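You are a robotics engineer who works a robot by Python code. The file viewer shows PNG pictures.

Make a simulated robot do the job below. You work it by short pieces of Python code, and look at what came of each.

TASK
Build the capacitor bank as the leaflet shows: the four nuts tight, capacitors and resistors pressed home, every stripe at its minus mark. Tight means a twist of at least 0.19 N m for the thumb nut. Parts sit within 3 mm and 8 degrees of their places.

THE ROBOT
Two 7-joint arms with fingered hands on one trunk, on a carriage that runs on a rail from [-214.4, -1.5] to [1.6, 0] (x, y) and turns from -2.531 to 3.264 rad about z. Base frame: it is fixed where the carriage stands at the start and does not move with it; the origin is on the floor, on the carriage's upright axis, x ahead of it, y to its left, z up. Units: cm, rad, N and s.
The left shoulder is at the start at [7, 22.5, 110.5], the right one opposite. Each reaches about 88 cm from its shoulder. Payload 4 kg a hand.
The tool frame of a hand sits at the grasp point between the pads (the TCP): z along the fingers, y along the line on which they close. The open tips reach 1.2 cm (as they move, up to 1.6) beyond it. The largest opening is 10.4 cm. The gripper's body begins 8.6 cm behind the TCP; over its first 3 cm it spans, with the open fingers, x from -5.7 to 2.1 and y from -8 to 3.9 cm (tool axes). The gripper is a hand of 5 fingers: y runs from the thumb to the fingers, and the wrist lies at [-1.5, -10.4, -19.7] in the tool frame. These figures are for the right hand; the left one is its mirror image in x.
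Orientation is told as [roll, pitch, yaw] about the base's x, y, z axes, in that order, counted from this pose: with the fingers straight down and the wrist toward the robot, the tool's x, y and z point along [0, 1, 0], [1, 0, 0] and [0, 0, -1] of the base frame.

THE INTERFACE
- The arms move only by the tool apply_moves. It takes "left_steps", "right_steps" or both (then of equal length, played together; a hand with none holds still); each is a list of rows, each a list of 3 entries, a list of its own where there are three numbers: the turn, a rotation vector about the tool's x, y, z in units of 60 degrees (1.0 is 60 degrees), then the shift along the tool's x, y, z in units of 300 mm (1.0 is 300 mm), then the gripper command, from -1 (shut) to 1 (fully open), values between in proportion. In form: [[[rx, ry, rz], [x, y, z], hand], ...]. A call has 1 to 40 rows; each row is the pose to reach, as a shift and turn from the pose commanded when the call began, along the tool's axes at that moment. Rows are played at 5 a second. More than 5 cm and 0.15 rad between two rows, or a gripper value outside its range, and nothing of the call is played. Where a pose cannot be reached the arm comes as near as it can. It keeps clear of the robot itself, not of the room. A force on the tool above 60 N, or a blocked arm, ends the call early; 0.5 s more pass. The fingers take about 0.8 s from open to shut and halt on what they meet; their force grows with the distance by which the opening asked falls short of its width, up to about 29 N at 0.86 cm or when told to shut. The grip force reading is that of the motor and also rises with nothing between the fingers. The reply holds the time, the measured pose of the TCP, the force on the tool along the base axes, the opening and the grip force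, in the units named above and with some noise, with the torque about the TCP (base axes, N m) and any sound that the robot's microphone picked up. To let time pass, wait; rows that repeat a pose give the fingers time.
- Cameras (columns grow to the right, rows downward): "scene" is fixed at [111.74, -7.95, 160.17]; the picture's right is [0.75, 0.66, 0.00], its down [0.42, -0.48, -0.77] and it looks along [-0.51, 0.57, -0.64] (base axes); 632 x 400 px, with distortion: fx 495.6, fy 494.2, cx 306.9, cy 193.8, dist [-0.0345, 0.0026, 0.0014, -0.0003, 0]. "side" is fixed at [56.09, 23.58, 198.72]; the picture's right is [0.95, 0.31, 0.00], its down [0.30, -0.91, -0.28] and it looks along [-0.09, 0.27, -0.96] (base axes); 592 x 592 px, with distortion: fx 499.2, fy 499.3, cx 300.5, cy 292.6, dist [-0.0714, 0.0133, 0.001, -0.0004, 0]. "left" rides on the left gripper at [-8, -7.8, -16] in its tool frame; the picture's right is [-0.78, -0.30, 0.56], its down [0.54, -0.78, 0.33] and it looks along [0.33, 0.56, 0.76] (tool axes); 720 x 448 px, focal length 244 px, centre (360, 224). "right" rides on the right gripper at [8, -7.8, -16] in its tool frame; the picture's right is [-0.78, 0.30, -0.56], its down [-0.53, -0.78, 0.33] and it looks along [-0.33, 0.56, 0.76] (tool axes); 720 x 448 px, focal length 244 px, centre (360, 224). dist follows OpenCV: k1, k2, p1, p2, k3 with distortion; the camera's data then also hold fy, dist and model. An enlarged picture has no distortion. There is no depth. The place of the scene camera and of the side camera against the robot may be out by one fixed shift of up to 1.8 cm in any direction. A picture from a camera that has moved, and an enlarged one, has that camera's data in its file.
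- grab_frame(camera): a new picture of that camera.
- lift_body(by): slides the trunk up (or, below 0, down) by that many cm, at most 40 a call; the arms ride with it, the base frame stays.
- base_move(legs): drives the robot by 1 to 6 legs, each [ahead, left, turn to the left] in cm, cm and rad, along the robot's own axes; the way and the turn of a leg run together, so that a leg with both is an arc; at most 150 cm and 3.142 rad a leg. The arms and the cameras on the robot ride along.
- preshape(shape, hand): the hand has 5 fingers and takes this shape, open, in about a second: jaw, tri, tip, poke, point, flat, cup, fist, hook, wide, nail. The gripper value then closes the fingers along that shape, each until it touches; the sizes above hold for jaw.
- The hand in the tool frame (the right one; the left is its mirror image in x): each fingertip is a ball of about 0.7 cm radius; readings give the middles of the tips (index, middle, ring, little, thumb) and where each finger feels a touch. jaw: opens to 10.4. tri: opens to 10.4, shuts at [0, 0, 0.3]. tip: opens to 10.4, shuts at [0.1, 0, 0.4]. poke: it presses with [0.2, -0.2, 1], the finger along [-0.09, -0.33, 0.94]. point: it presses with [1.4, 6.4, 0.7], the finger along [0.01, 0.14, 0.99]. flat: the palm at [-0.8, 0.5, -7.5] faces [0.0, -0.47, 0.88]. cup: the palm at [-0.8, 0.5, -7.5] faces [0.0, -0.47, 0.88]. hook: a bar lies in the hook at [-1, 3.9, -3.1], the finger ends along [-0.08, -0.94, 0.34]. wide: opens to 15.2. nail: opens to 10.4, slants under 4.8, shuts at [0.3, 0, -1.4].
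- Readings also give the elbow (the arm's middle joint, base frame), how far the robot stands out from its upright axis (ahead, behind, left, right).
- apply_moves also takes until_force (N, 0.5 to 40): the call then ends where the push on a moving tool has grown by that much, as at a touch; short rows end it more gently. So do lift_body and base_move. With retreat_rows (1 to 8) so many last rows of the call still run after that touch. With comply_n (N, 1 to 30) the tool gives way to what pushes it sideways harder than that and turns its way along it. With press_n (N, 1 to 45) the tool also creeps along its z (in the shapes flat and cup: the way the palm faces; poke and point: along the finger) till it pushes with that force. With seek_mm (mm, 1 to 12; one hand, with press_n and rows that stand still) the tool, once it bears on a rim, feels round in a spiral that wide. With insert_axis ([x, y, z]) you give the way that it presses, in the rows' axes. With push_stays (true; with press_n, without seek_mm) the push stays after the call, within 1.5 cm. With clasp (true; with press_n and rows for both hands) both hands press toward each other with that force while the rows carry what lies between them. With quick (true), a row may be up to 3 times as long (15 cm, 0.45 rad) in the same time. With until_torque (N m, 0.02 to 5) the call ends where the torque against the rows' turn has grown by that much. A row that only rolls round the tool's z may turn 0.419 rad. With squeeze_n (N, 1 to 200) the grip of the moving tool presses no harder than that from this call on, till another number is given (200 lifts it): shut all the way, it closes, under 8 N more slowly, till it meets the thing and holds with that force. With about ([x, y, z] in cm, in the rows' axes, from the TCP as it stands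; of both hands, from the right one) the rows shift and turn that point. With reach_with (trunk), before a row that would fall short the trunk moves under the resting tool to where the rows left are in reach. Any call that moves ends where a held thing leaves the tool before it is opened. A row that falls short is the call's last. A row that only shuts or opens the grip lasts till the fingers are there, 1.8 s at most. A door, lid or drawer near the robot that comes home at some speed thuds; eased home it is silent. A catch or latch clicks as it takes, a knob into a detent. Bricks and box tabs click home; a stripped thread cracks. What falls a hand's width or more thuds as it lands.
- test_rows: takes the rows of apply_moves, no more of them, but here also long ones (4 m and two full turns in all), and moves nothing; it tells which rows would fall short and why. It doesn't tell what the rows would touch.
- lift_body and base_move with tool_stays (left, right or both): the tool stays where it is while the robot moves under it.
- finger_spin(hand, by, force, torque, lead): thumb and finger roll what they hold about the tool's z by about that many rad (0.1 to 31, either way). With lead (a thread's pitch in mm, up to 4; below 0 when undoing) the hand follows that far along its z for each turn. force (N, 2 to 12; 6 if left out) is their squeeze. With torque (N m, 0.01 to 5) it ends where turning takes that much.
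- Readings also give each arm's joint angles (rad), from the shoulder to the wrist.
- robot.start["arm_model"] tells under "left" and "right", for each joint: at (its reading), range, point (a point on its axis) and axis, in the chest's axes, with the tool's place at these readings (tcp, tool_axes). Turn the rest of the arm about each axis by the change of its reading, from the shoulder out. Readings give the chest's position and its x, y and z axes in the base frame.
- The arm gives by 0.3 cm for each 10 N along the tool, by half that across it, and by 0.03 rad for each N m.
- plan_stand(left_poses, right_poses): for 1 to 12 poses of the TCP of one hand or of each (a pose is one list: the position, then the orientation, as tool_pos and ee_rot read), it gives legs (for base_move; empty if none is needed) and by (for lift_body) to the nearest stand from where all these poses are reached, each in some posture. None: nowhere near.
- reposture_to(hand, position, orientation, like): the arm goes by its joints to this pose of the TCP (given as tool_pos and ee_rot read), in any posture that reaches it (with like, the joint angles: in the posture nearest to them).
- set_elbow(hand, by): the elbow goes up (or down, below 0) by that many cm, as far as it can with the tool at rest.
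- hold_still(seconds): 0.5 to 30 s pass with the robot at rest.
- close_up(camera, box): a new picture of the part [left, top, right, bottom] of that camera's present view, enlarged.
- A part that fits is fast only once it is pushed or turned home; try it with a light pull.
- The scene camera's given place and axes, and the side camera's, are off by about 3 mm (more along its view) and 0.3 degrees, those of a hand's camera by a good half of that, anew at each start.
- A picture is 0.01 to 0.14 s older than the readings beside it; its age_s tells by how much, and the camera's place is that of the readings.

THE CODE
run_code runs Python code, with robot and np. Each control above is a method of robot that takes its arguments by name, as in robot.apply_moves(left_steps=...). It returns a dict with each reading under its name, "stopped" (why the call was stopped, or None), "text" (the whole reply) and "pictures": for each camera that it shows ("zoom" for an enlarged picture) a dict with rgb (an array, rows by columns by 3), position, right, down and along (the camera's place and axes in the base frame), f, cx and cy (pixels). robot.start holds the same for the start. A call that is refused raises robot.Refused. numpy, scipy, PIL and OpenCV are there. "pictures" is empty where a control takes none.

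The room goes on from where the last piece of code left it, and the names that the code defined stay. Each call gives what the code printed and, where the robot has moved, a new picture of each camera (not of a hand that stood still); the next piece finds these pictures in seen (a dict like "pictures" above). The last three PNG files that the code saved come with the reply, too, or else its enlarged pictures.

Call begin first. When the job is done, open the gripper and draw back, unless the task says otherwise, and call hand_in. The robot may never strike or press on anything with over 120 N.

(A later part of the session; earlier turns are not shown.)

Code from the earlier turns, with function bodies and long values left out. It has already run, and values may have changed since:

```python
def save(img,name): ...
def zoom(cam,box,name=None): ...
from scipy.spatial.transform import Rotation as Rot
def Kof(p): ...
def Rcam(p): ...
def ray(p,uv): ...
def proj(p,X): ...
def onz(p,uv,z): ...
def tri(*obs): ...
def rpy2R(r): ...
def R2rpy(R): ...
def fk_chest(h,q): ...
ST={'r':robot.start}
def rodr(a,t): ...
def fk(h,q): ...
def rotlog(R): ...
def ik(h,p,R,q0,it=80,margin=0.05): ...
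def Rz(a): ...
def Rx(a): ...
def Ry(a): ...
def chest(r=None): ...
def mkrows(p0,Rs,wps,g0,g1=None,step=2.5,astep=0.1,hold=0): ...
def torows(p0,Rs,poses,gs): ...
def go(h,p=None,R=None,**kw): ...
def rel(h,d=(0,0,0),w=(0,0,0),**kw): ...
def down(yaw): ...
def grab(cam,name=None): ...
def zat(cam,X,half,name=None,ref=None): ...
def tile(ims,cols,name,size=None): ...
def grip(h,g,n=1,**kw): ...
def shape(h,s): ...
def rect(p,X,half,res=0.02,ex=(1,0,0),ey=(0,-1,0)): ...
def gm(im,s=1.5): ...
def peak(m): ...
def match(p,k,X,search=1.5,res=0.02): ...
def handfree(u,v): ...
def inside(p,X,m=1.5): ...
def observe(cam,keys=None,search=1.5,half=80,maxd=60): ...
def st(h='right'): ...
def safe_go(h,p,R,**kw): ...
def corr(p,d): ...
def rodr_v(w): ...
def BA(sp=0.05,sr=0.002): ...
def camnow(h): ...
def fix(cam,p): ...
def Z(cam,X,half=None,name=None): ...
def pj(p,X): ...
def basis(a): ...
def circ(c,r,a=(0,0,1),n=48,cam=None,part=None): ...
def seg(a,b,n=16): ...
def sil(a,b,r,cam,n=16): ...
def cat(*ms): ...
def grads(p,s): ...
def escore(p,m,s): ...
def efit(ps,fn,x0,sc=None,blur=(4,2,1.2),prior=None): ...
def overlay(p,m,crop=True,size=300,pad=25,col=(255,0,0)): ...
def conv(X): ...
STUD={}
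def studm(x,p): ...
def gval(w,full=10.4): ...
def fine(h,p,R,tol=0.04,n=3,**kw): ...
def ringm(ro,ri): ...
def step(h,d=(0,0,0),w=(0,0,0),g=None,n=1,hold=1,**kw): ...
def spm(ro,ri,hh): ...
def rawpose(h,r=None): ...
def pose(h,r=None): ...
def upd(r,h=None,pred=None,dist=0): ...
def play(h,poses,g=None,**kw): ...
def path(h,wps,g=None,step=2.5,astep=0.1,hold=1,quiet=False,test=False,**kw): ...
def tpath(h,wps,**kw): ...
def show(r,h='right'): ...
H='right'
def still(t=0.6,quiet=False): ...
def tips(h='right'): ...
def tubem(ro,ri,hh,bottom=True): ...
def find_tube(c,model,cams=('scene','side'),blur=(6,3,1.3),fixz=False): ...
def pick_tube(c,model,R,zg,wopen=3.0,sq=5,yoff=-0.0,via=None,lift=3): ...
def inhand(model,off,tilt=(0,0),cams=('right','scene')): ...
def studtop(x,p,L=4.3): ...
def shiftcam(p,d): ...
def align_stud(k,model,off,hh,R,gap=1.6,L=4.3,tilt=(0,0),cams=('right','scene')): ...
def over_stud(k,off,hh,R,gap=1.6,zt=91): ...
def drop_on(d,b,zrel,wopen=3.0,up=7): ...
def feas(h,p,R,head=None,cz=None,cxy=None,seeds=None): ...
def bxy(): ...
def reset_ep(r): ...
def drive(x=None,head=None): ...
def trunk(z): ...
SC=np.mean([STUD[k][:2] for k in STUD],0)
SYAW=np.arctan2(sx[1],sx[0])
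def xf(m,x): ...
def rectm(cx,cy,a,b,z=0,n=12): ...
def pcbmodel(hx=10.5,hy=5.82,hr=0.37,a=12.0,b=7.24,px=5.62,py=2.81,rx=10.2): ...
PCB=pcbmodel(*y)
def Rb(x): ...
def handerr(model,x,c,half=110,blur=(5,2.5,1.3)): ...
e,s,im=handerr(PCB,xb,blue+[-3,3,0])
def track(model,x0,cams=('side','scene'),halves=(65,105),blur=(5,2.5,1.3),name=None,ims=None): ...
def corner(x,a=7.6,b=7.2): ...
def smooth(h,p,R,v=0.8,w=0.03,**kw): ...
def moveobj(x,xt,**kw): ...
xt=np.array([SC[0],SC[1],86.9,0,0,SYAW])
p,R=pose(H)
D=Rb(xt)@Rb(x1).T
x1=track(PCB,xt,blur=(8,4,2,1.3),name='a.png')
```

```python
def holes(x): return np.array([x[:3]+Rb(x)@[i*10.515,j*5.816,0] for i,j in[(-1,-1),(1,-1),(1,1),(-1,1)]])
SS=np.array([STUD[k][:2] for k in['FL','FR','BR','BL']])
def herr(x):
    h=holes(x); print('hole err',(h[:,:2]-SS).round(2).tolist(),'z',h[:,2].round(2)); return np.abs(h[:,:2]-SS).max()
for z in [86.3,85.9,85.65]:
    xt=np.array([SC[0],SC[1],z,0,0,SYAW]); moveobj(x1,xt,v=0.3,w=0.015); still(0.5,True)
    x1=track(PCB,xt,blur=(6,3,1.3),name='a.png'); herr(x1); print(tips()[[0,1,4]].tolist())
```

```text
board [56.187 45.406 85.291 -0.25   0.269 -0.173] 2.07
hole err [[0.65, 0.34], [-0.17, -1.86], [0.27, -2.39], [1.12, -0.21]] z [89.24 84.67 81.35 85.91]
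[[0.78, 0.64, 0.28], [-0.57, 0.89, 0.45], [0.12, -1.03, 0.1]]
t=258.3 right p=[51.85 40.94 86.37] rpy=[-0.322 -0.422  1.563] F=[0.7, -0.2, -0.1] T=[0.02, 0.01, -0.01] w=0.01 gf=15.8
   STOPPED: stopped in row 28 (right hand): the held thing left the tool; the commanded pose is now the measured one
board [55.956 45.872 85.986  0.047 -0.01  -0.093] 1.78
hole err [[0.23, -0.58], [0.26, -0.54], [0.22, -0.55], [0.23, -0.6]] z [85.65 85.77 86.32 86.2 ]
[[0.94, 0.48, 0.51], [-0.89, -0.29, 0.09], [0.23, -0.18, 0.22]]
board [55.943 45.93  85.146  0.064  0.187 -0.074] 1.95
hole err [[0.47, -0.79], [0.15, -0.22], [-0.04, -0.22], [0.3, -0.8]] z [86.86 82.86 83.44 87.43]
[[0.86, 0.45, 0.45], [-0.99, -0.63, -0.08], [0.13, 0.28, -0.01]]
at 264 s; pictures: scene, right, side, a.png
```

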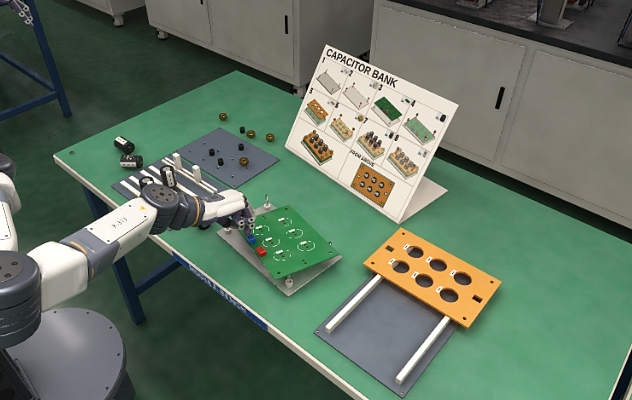

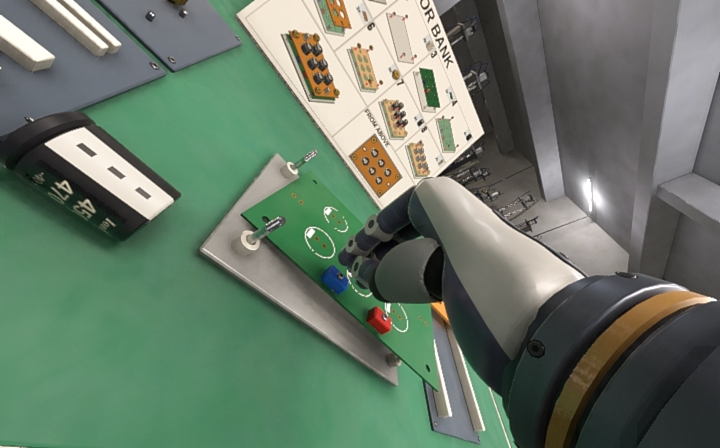

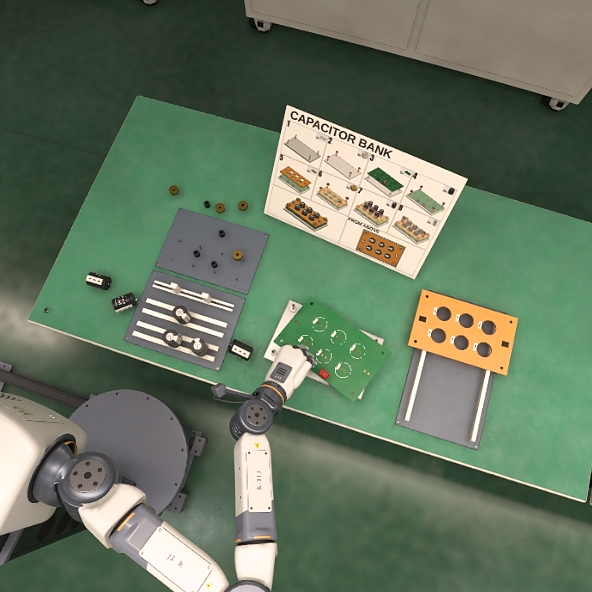

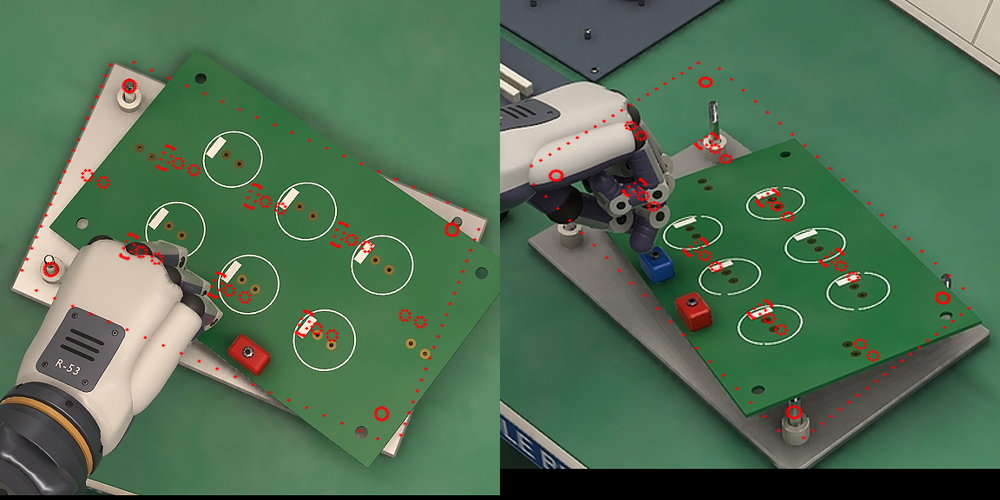

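```python
step(H,[0,-1,6],n=5); 
tpath(H,[([50,30,100],down(1.5)),([50,12,104],down(1.3))],g=gval(3.2),quiet=True); st()
pA=Z('side',[57,45,83],70,'a.png'); pB=Z('scene',[57,45,83],95,'b.png')
Z('right',[57,45,83],70,'c.png');
```

```text
q [1.712, 2.534, -0.864, 2.334, 2.023, -1.557, 0.099] elbow [43.18, -23.52, 104.07] chest [1.61, -0.07, 106.77]
at 271 s; pictures: scene, right, side, a.png, b.png, c.png
```

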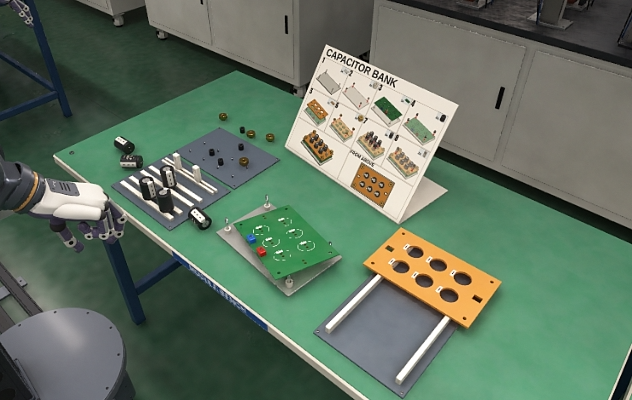

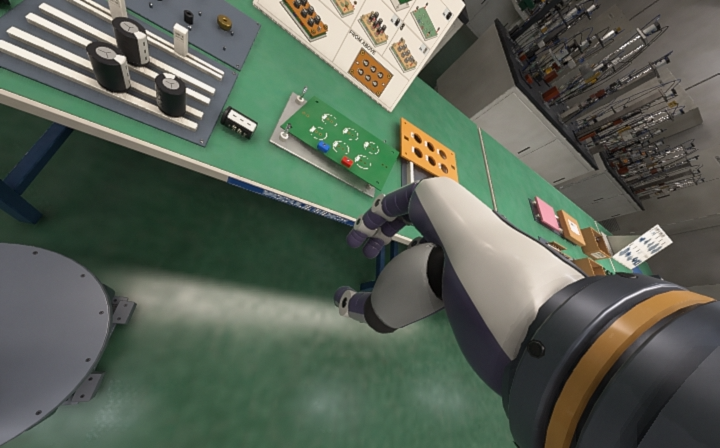

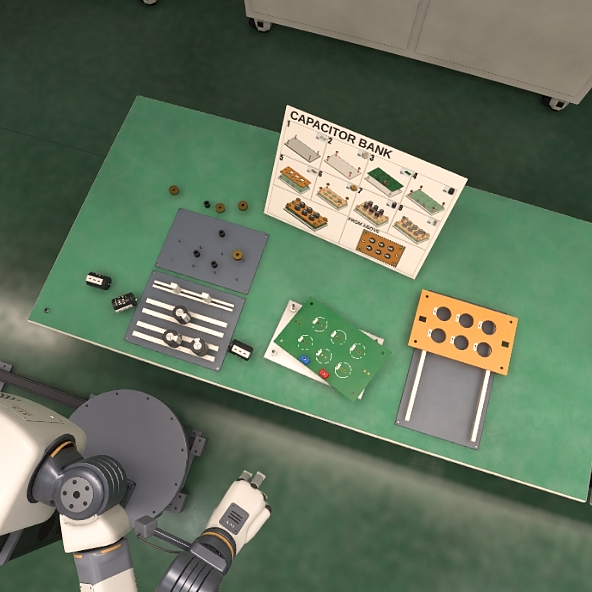

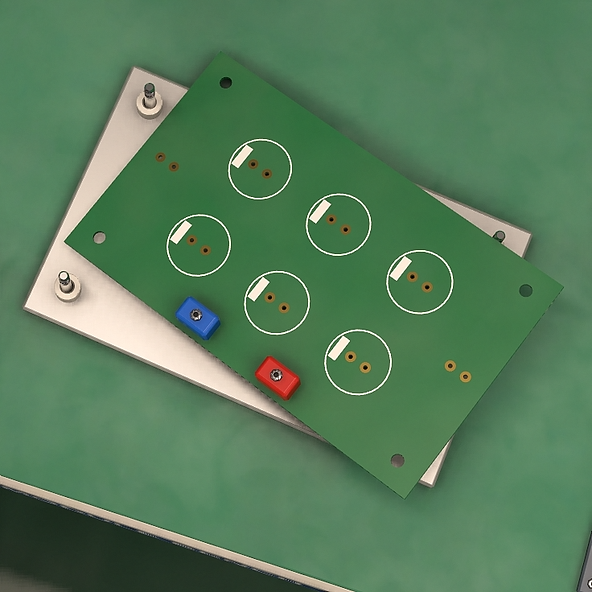

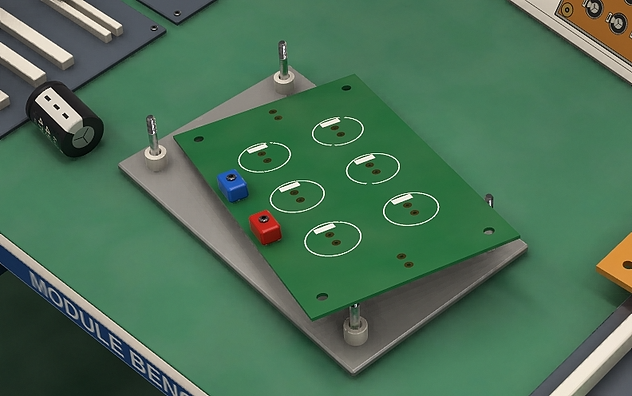

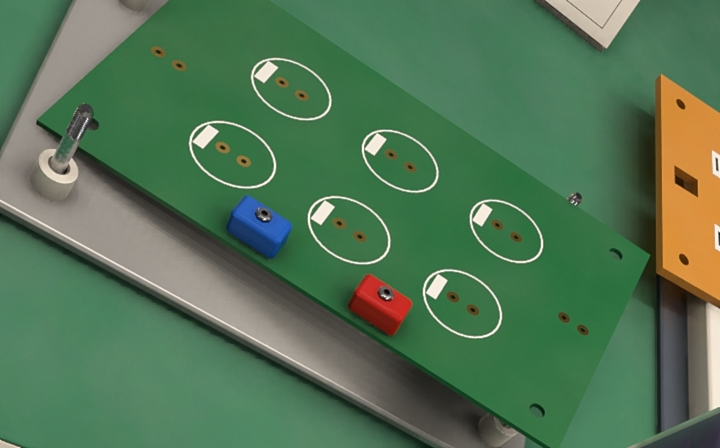

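```python
def board_from_holes(pA,pB,a,b):
    P=np.array([tri((pA,u),(pB,v))[0] for u,v in zip(a,b)]); Q=np.array([[i*10.515,j*5.816,0] for i,j in[(-1,-1),(1,-1),(1,1),(-1,1)]])
    R=Rot.align_vectors(P-P.mean(0),Q)[0].as_matrix(); return pose2x(P.mean(0),R)
def pose2x(c,R):
    n=R[:,2]; ax=np.cross([0,0,1],n); s=np.linalg.norm(ax); w=ax/(s+1e-12)*np.arctan2(s,n[2]); Y=rodr_v(w).T@R
    return np.r_[c,w[:2],np.arctan2(Y[1,0],Y[0,0])]
x0=board_from_holes(pA,pB,[(99,238),(397,461),(526,290),(226,82)],[(198,139),(322,297),(489,231),(346,88)]); print(x0)
def track(model,x0,cams=('side','scene'),halves=(65,105),blur=(5,2.5,1.3),name=None,minscore=3.3):
    ps=[Z(c,x0[:3],h) for c,h in zip(cams,halves)]
    x,s=efit(ps,lambda x,p:xf(model,x),x0,sc=[.08,.08,.08,.012,.008,.006],blur=blur)
    if name or s<minscore: tile([overlay(p,xf(model,x),size=500) for p in ps],len(ps),name or 'a.png')
    print('board',x,round(s,2))
    if s<minscore: raise RuntimeError('bad fit')
    return x
x1=track(PCB,x0,name='a.png')
for n,v in [('FL',(-12,-7.22,-.2)),('FR',(12,-7.22,-.2)),('BR',(12,7.22,-.2)),('BL',(-12,7.22,-.2)),('blue',(-2.8,-6.21,0)),('red',(2.8,-6.21,0))]: print(n,x1[:3]+Rb(x1)@v)
for k in STUD: print(k,Rb(x1).T@(np.r_[STUD[k][:2],85.12]-x1[:3]))
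for k in ['FL','BL']:
    S=STUD[k]; ps=[Z(cam,[S[0],S[1],83]) for cam in['side','scene']]
    y,s=efit(ps,lambda y,p:studtop(y,p,3.2),S[:2],blur=(4,2.5,1.5,1)); print(k,y-S[:2],s)
```

```text
[57.185 46.782 83.248 -0.073 -0.185 -0.356]
board [57.152 46.793 83.284 -0.072 -0.189 -0.357] 4.71
FL [43.651 44.122 80.685]
FR [65.68  35.906 85.505]
BR [70.729 49.435 85.492]
BL [48.7   57.651 80.672]
blue [52.411 41.933 82.727]
red [57.551 40.016 83.852]
FL [-9.282 -9.179  3.769]
BL [-12.26    2.061   4.389]
BR [7.649 7.504 0.313]
FR [10.598 -3.73  -0.302]
FL [-0.009  0.002] 4.628072987233583
BL [-0.006  0.001] 3.9513502503567053
at 271 s; pictures: a.png
```

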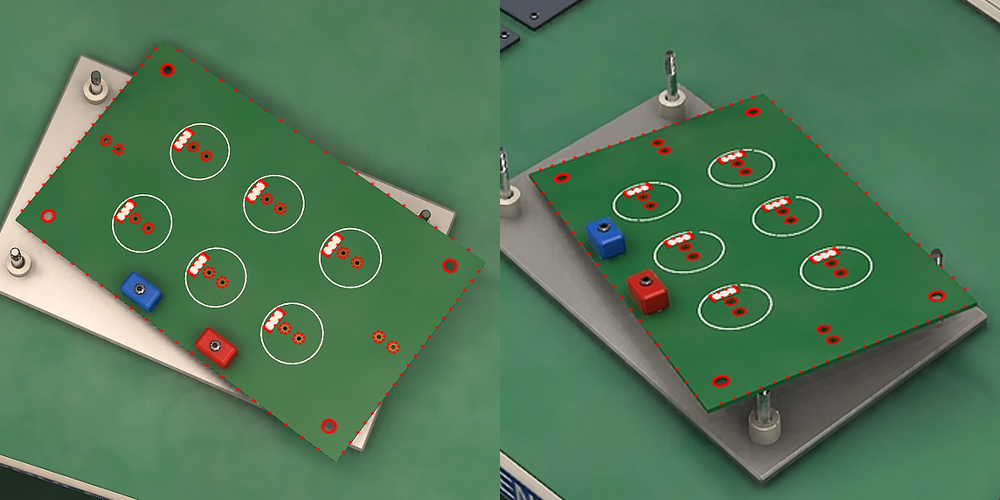

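```python
trunk(110)
def pcb_grip_pose(x,tau=0.31,bx=-2.8,zmid=0.34,back=0):
    R=Rb(x)@Rx(tau)@down(np.pi/2); m=x[:3]+Rb(x)@[bx,-6.365,zmid]
    return m-R@[0.03,-0.15,0.33+back],R
pg,Rg=pcb_grip_pose(x1); print(pg,R2rpy(Rg))
n=Rb(x1)[:,2]
tpath(H,[([50,30,100],Rg),(pg+n*7,Rg),(pg+n*2.2,Rg)],g=gval(2.8)); st(); print(tips().tolist())
e,s,im=handerr(PCB,x1,x1[:3]+Rb(x1)@[-6,-3,0]); print(e,s); save(im,'a.png'); Z('scene',pg,None,'b.png');
```

```text
chest [  1.7    0.03 109.82] None
[52.268 41.867 83.419] [-0.212 -0.303  1.278]
right hand would fall short: row 3, 4, 5, 6, 7 (row 3: joint 4 at its end (1 is at the shoulder); short by 4.3 cm and 0.087 rad; another posture of the arm reaches the last pose; with reach_with the robot looks for a place from which the rows are in reach)
right fingertips at the last pose, as now bent (base frame): [[51.9, 44.4, 85.7], [53.6, 43.8, 86.0], [52.5, 39.2, 91.0], [53.3, 38.6, 91.8], [51.4, 39.8, 84.5]]
Traceback (most recent call last):
  File "code49", line 8, in <module>
    tpath(H,[([50,30,100],Rg),(pg+n*7,Rg),(pg+n*2.2,Rg)],g=gval(2.8)); st(); print(tips().tolist())
    ~~~~~^^^^^^^^^^^^^^^^^^^^^^^^^^^^^^^^^^^^^^^^^^^^^^^^^^^^^^^^^^^^
  File "code24", line 43, in tpath
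    if not path(h,wps,test=True,quiet=True): raise RuntimeError('unreachable')
                                             ^^^^^^^^^^^^^^^^^^^^^^^^^^^^^^^^^
RuntimeError: unreachable
at 273 s; pictures: scene, right, left, side
```

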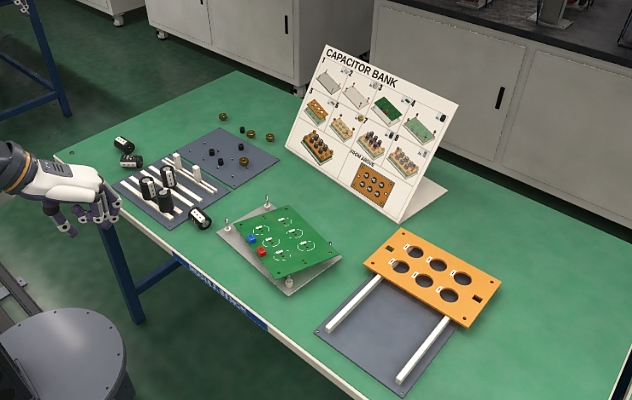

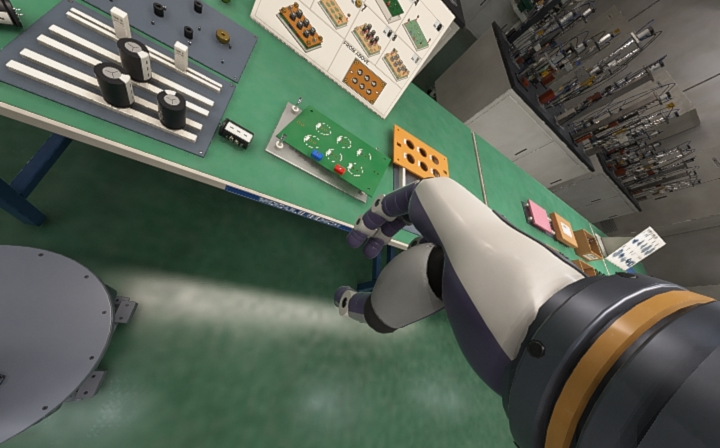

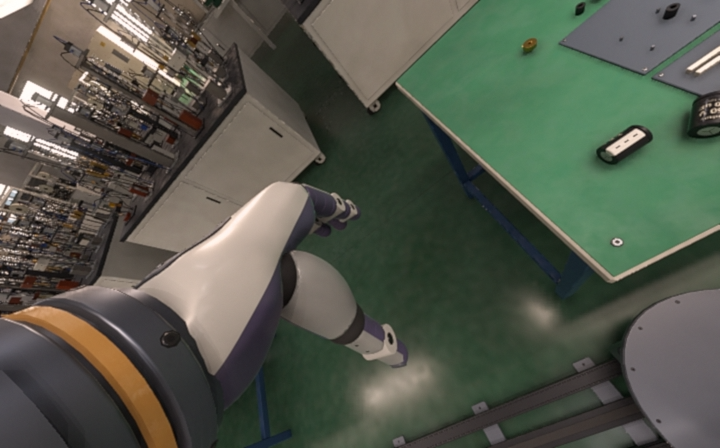

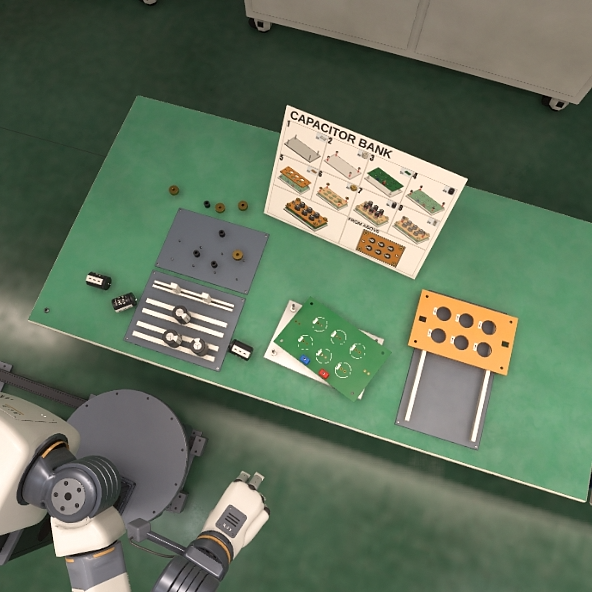

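```python
for hd in [0.7,0.9,1.1]: print(hd,feas('right',pg,Rg,hd,110))
drive(head=0.9)
tpath(H,[([58,25,100],down(1.0)),(pg+n*9,Rg),(pg+n*2.2,Rg)],g=gval(2.8)); st(); print(tips().tolist())
e,s,im=handerr(PCB,x1,x1[:3]+Rb(x1)@[-6,-3,0]); print(e,s); save(im,'a.png'); Z('scene',pg,None,'b.png');
```

```text
0.7 (0.84, array([ 1.44,  0.45, -1.72,  1.64,  0.49, -0.86,  1.05]), array([ 54.,  -3., 106.]))
0.9 (0.68, array([ 1.02,  0.71, -1.19,  1.84,  0.39, -1.07,  0.78]), array([54., -3., 97.]))
1.1 (0.51, array([ 0.93,  1.01, -1.13,  2.  ,  0.37, -1.08,  0.91]), array([57., -2., 99.]))
base [1.69  0.03  0.896] None
t=281.4 right p=[51.74 41.93 85.54] rpy=[-0.213 -0.304  1.277] F=[0.7, -0.2, -0.8] T=[0.0, -0.02, -0.03] w=2.62 gf=0.1
   q [1.082, 0.71, -1.211, 1.855, 0.431, -1.101, 0.787] elbow [54.66, -2.8, 97.78] chest [1.69, 0.02, 109.86]
[[0.92, 2.05, 0.45], [-0.88, 2.08, 0.37], [-2.6, -0.71, -5.65], [-3.57, -0.85, -6.22], [0.04, -2.21, 0.25]]
[ 0.02   0.002  0.002 -0.   ] 2.5455327538444394
at 281 s; pictures: scene, right, left, side, a.png, b.png
```

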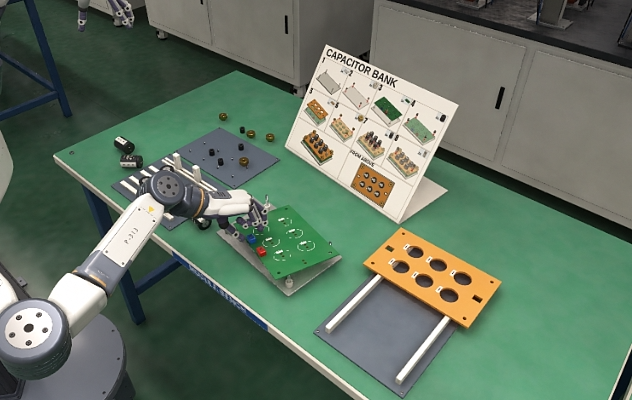

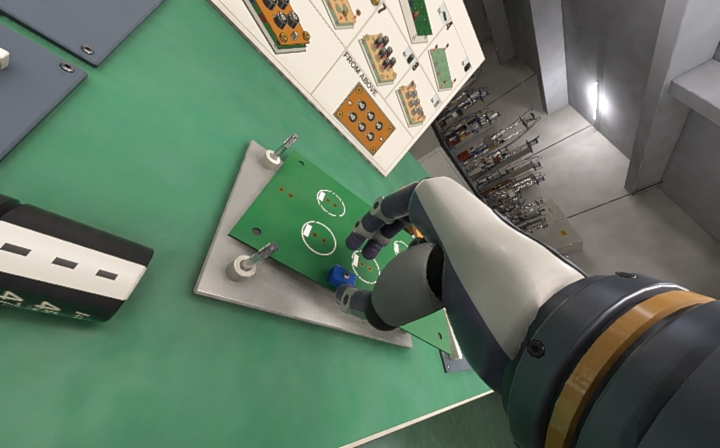

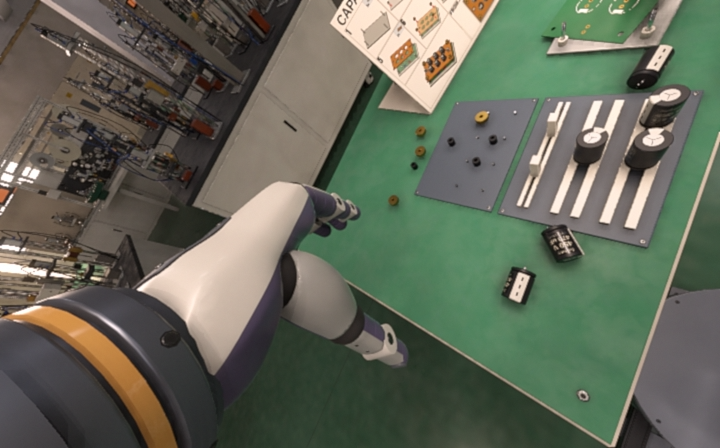

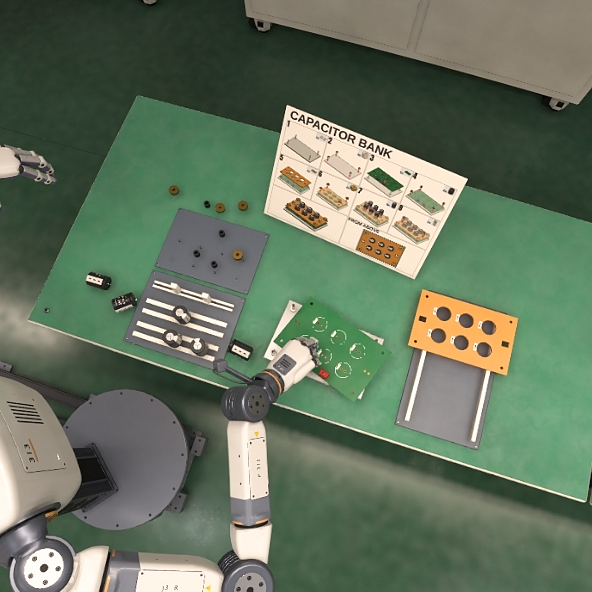

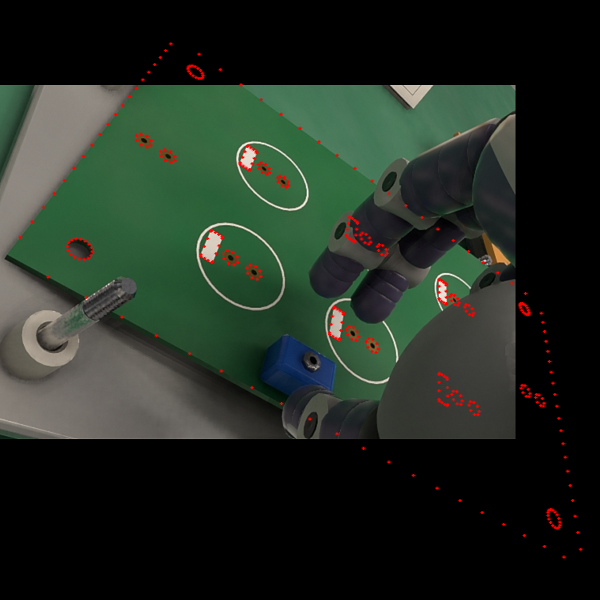

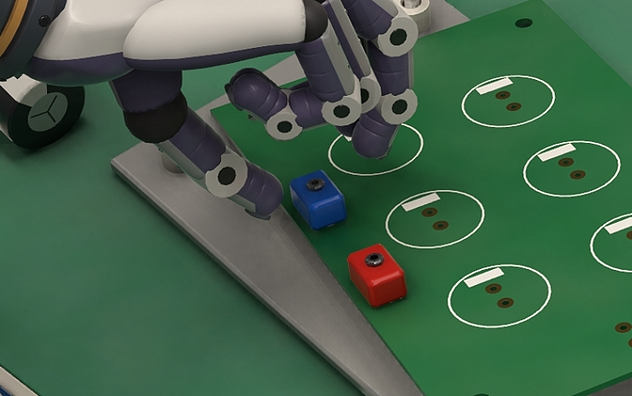

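```python
r=go(H,pg-e[:3],Rg,step=0.25,until_force=2.5)
r=grip(H,-1,squeeze_n=18); still(); print(tips().tolist())
x1=track(PCB,x1,name='a.png')
def tipsB(x):
    p,R=pose(H); return ((p+tips()@R.T-x[:3])@Rb(x))[[0,1,4]].round(2).tolist()
print(tipsB(x1))
tile([Z('right',pg),Z('scene',pg)],2,'b.png')
```

```text
t=283.6 right p=[52.31 41.92 83.58] rpy=[-0.213 -0.304  1.277] F=[-0.6, 0.1, 0.1] T=[0.0, 0.0, 0.02] w=2.62 gf=0.0
t=285.2 right p=[52.22 41.89 83.78] rpy=[-0.21  -0.31   1.277] F=[-0.44, 0.52, 4.61] T=[-0.05, 0.08, -0.04] w=0.9 gf=18.2
   right_touch: [[1.22, 0.77, 0.85], [-0.87, 0.45, 0.3], -, -, [0.03, -1.07, 0.42]]
[[0.94, 0.83, 0.46], [-0.91, 1.0, 0.39], [-2.43, -0.59, -6.02], [-3.58, -0.82, -6.48], [0.02, -1.42, 0.17]]
board [57.067 46.743 83.481 -0.03  -0.2   -0.347] 4.41
[[-3.68, -5.12, 0.92], [-1.82, -4.99, 1.03], [-2.77, -7.37, 0.59]]
at 285 s; pictures: scene, right, side, a.png, b.png
```

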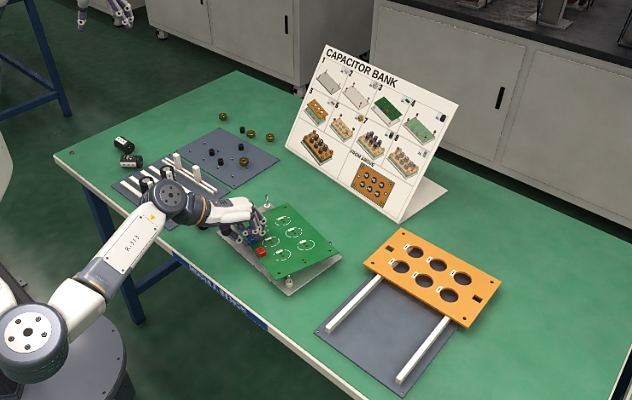

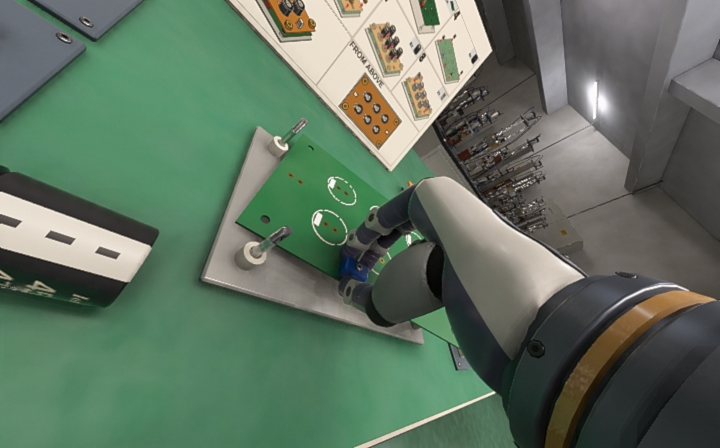

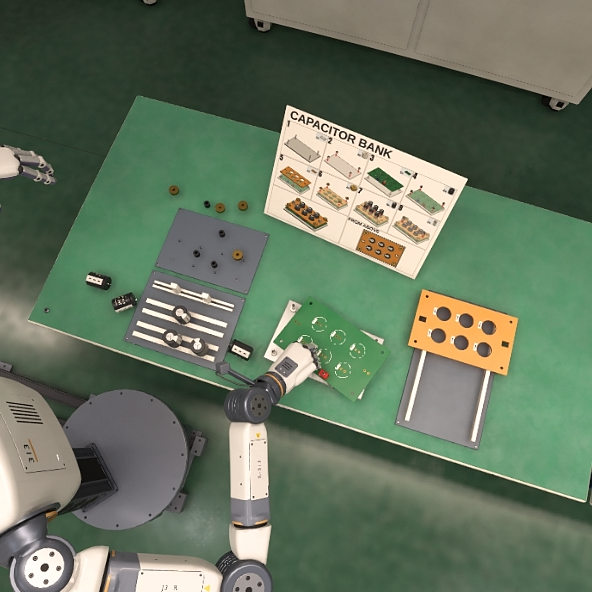

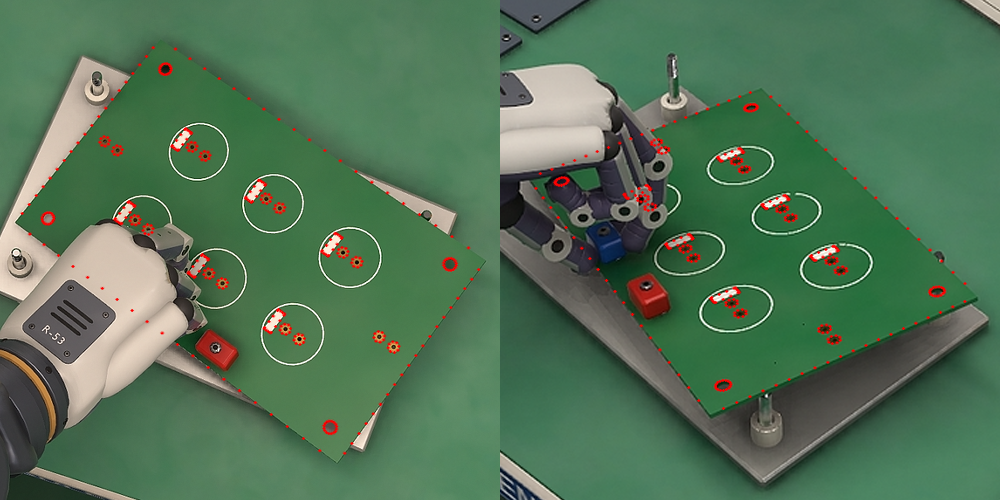

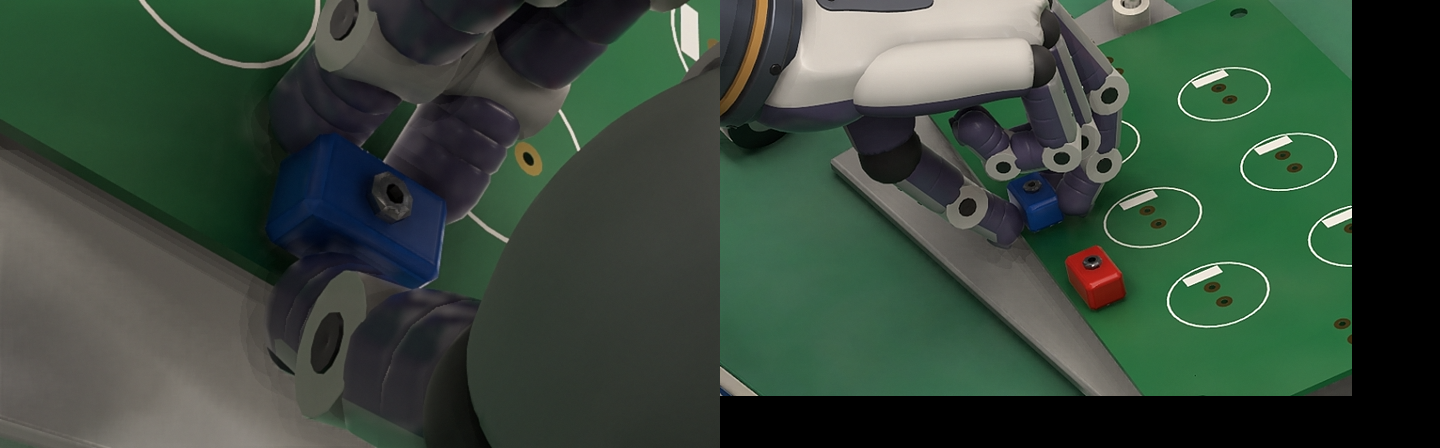

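```python
def board_in_hand(model,x,c=(-5,-2,0),half=120,name=None):
    ph=Z('right',x[:3]+Rb(x)@c,half)
    y,s=efit([ph],lambda y,p:xf(model,y),x,sc=[.08,.08,.08,.01,.01,.006],blur=(4,2,1.3),prior=lambda y:0.01*np.sum(((y-x)/[.2,.2,.2,.01,.01,.005])**2))
    if name: save(overlay(ph,xf(model,y),size=700),name)
    return y,s
for i in range(3):
    r=still(0.5); y,s=board_in_hand(PCB,x1,name='a.png'); print(y,round(s,2),tipsB(y))
tile([Z('right',pg),Z('scene',pg)],2,'b.png')
```

```text
t=285.7 right p=[52.27 41.88 83.83] rpy=[-0.21  -0.31   1.275] F=[-0.69, 0.34, 6.7] T=[-0.03, 0.06, -0.12] w=0.68 gf=18.3
   right_touch: [[1.14, 0.5, 0.57], [-0.77, 0.4, 0.13], -, -, [0.02, -1.15, 0.56]]
[57.007 46.793 83.766  0.025 -0.206 -0.335] 2.2 [[-3.8, -5.27, 0.73], [-1.96, -5.25, 1.06], [-2.86, -7.11, 0.65]]
t=286.2 right p=[52.27 41.88 83.83] rpy=[-0.21  -0.31   1.275] F=[-0.72, -0.04, 6.73] T=[-0.04, 0.1, -0.1] w=0.67 gf=17.7
   right_touch: [[1.12, 0.47, 0.58], [-0.81, 0.45, 0.24], -, -, [0.04, -1.29, 0.5]]
[57.001 46.772 83.774  0.023 -0.206 -0.336] 2.24 [[-3.79, -5.27, 0.72], [-1.96, -5.24, 1.05], [-2.86, -7.1, 0.64]]
t=286.7 right p=[52.27 41.88 83.83] rpy=[-0.21  -0.31   1.275] F=[-0.25, 0.08, 6.99] T=[-0.03, 0.09, -0.1] w=0.67 gf=18.2
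   right_touch: [[1.11, 0.45, 0.56], [-0.77, 0.39, 0.17], -, -, [-0.09, -1.17, 0.48]]
[57.016 46.778 83.754  0.026 -0.207 -0.337] 2.23 [[-3.79, -5.29, 0.76], [-1.96, -5.26, 1.08], [-2.85, -7.12, 0.68]]
at 287 s; pictures: scene, side, a.png, b.png
```

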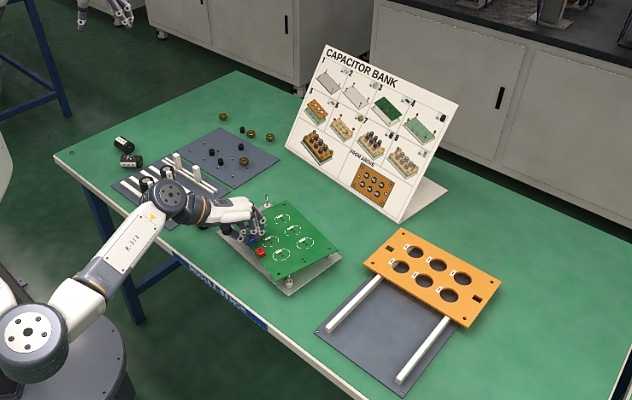

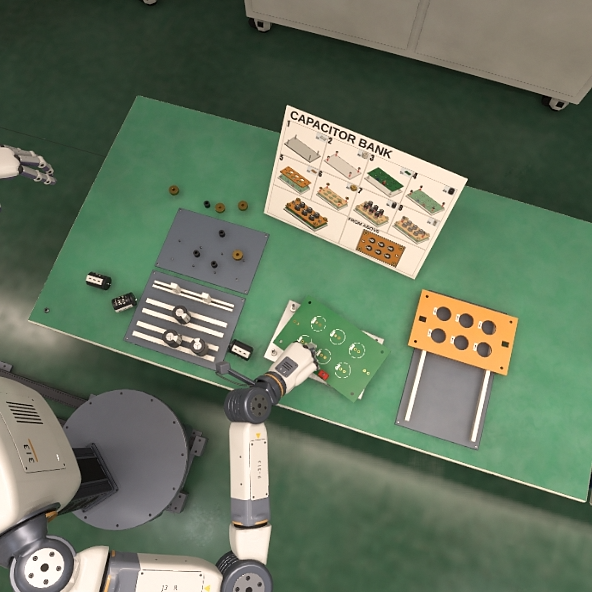

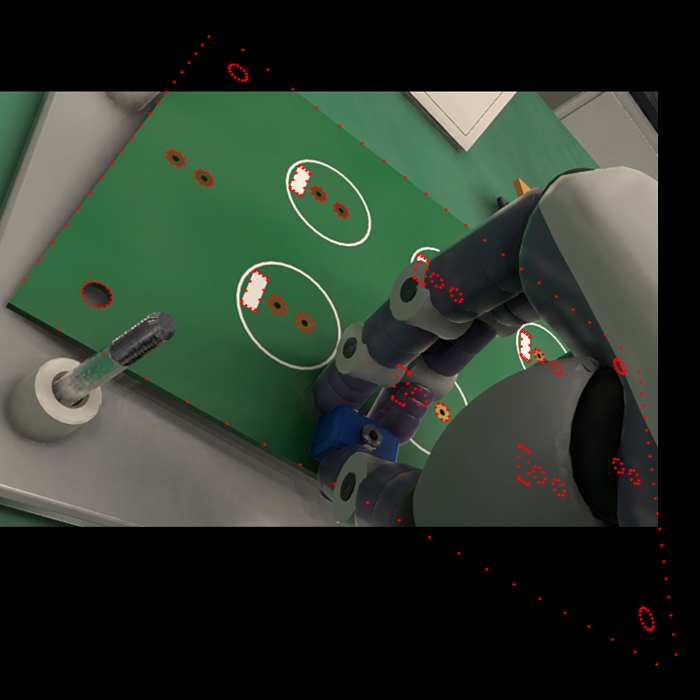

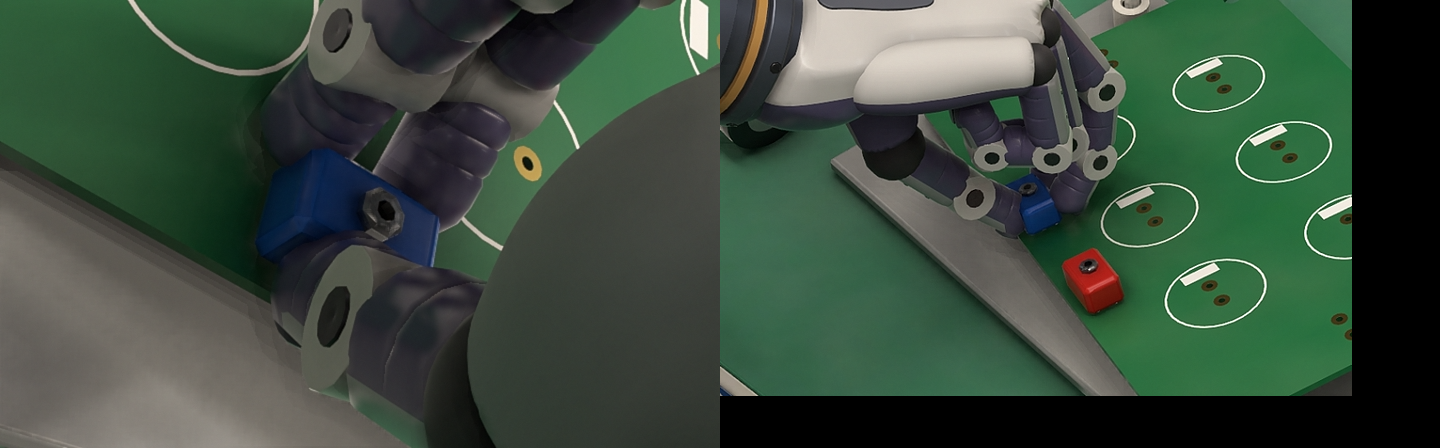

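```python
x1=track(PCB,y)
for dz in [0.3,0.3]:
    r=step(H,[0,0,dz],n=4); r=still(0.5); x1=track(PCB,x1+[0,0,dz/2,0,0.01,0]); y,s=board_in_hand(PCB,x1); print(round(s,2),tipsB(y),tips()[[0,1,4]].tolist())
    print([ (x1[:3]+Rb(x1)@v)[2].round(2) for v in [(-12,-7.22,-.2),(10.6,-3.7,-.2),(12,7.22,-.2),(-12,7.22,-.2)]])
tile([Z('right',pg),Z('scene',pg)],2,'b.png')
```

```text
board [56.951 46.665 83.784  0.03  -0.207 -0.337] 4.5
t=288.2 right p=[52.28 41.91 83.89] rpy=[-0.213 -0.303  1.273] F=[0.34, 0.32, 2.26] T=[0.0, 0.08, -0.08] w=0.62 gf=17.9
   right_touch: [[1.06, 0.37, 0.53], [-0.76, 0.39, 0.2], -, -, [-0.02, -1.21, 0.58]]
board [56.934 46.644 83.755  0.025 -0.207 -0.335] 4.5
2.63 [[-3.86, -5.26, 0.8], [-1.96, -5.25, 1.1], [-2.86, -7.11, 0.7]] [[1.11, 0.66, 0.51], [-0.8, 0.76, 0.26], [0.08, -1.16, 0.23]]
[np.float64(80.67), np.float64(85.19), np.float64(86.45), np.float64(81.99)]
t=289.8 right p=[52.34 41.9  84.01] rpy=[-0.214 -0.302  1.275] F=[-0.16, 0.06, -1.34] T=[-0.07, 0.02, -0.01] w=0.54 gf=18.5
   right_touch: [[0.85, 0.34, 0.39], [-0.9, 0.44, 0.31], -, -, [-0.17, -1.19, 0.52]]
board [57.049 46.703 83.713  0.011 -0.204 -0.33 ] 4.48
2.54 [[-3.7, -5.22, 0.94], [-2.0, -5.16, 1.0], [-2.88, -7.19, 0.75]] [[0.88, 0.75, 0.47], [-0.82, 0.85, 0.46], [0.03, -1.2, 0.22]]
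[np.float64(80.72), np.float64(85.23), np.float64(86.32), np.float64(81.81)]
at 290 s; pictures: scene, side, b.png
```

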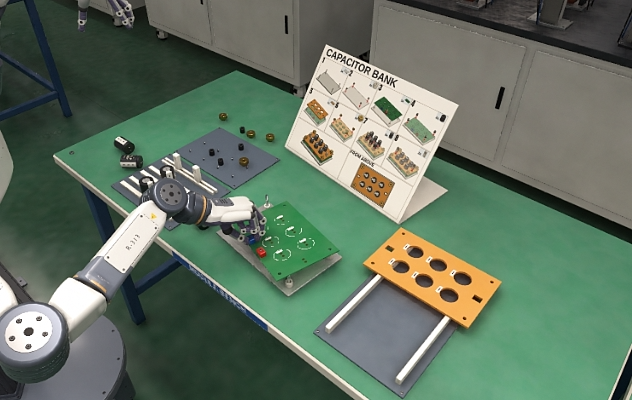

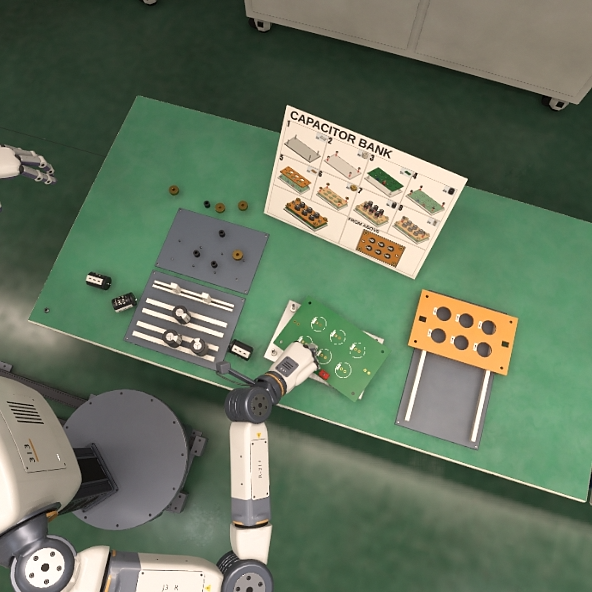

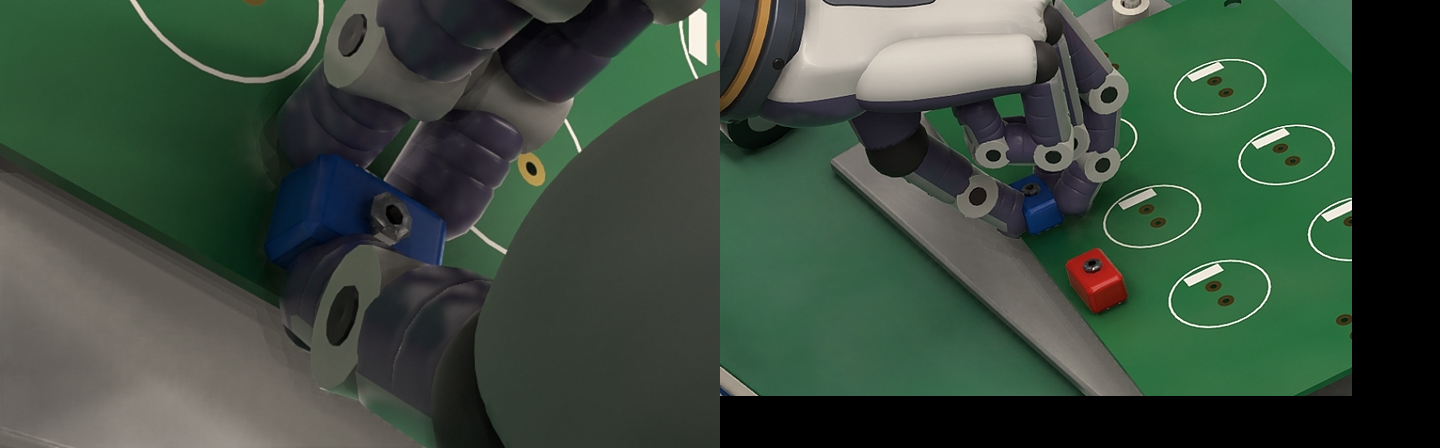

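```python
xt=np.array([57.05,46.6,85.85,0.02,0.0,-0.33]); moveobj(x1,xt,v=0.6,w=0.03); r=ST['r']; show(r)
x1=track(PCB,xt,blur=(8,4,2,1.3),name='a.png'); y,s=board_in_hand(PCB,x1); print(round(s,2),tipsB(y)); herr(x1)
```

```text
t=292.5 right p=[52.63 41.96 87.14] rpy=[-0.014 -0.245  1.228] F=[-0.1, 0.4, -1.7] T=[-0.05, 0.05, 0.02] w=0.54 gf=17.7
   right_touch: [[0.97, 0.31, 0.36], [-0.96, 0.48, 0.32], -, -, [-0.18, -1.27, 0.58]]
board [56.927 46.807 85.691  0.004  0.03  -0.29 ] 4.28
2.46 [[-3.72, -5.2, 0.96], [-1.82, -5.09, 1.13], [-2.97, -7.2, 0.75]]
hole err [[0.48, 2.6], [-0.3, -1.42], [1.92, -1.85], [2.72, 2.15]] z [86.04 85.4  85.35 85.98]
at 293 s; pictures: scene, right, side, a.png
```

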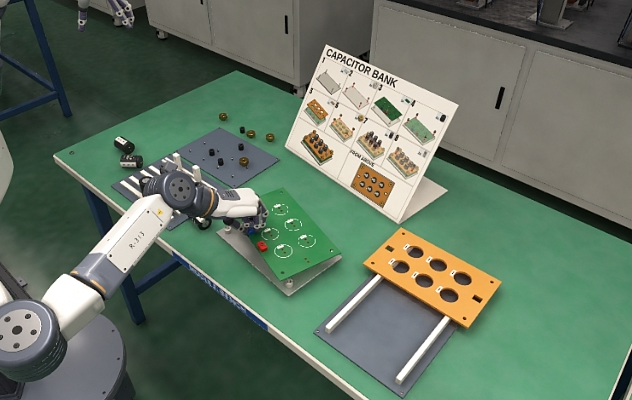

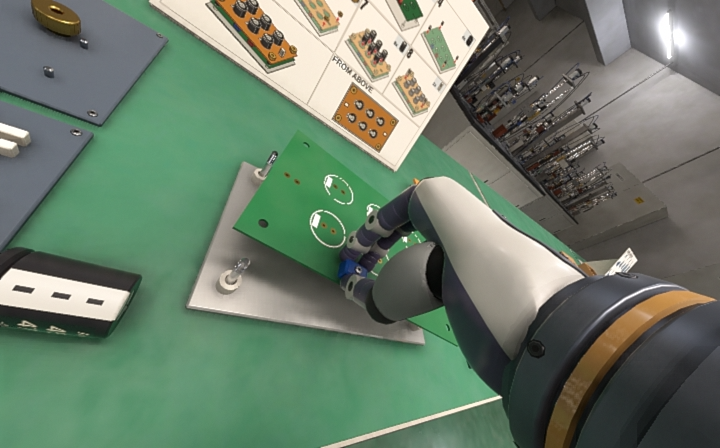

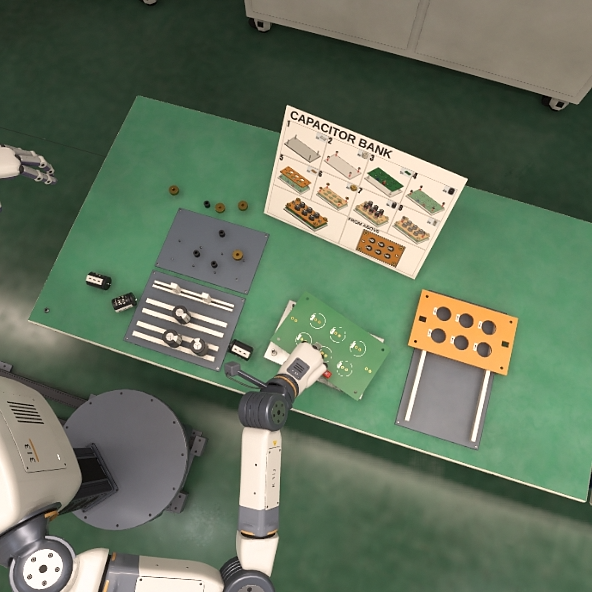

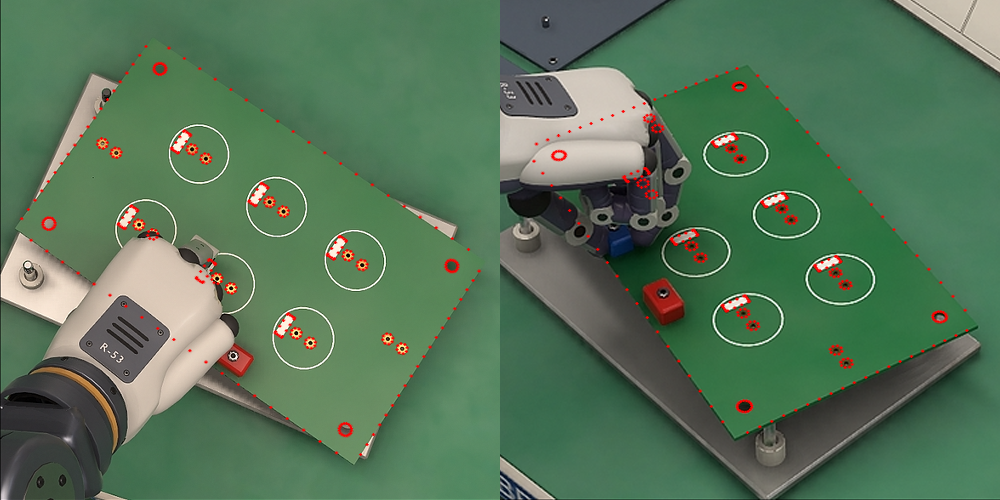

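```python
xt=np.array([SC[0],SC[1],85.6,0.004,0.022,SYAW]); moveobj(x1,xt,v=0.6,w=0.035); r=ST['r']; show(r)
x1=track(PCB,xt,blur=(10,5,2.5,1.3),name='a.png'); y,s=board_in_hand(PCB,x1); print(round(s,2),tipsB(y)); herr(x1)
```

```text
t=294.6 right p=[52.3  40.73 86.93] rpy=[-0.018 -0.251  1.418] F=[-0.3, 0.3, -2.0] T=[-0.08, 0.07, 0.01] w=0.58 gf=18.1
   right_touch: [[0.87, 0.31, 0.48], [-1.16, 0.37, 0.31], -, -, [-0.23, -1.27, 0.52]]
board [55.769 46.357 85.698  0.011  0.016 -0.104] 4.3
2.51 [[-3.85, -5.11, 0.92], [-1.93, -5.15, 1.16], [-2.98, -7.24, 0.78]]
hole err [[-0.01, 0.02], [-0.01, -0.16], [0.09, -0.17], [0.12, -0.0]] z [85.82 85.47 85.58 85.93]
at 295 s; pictures: scene, right, side, a.png
```

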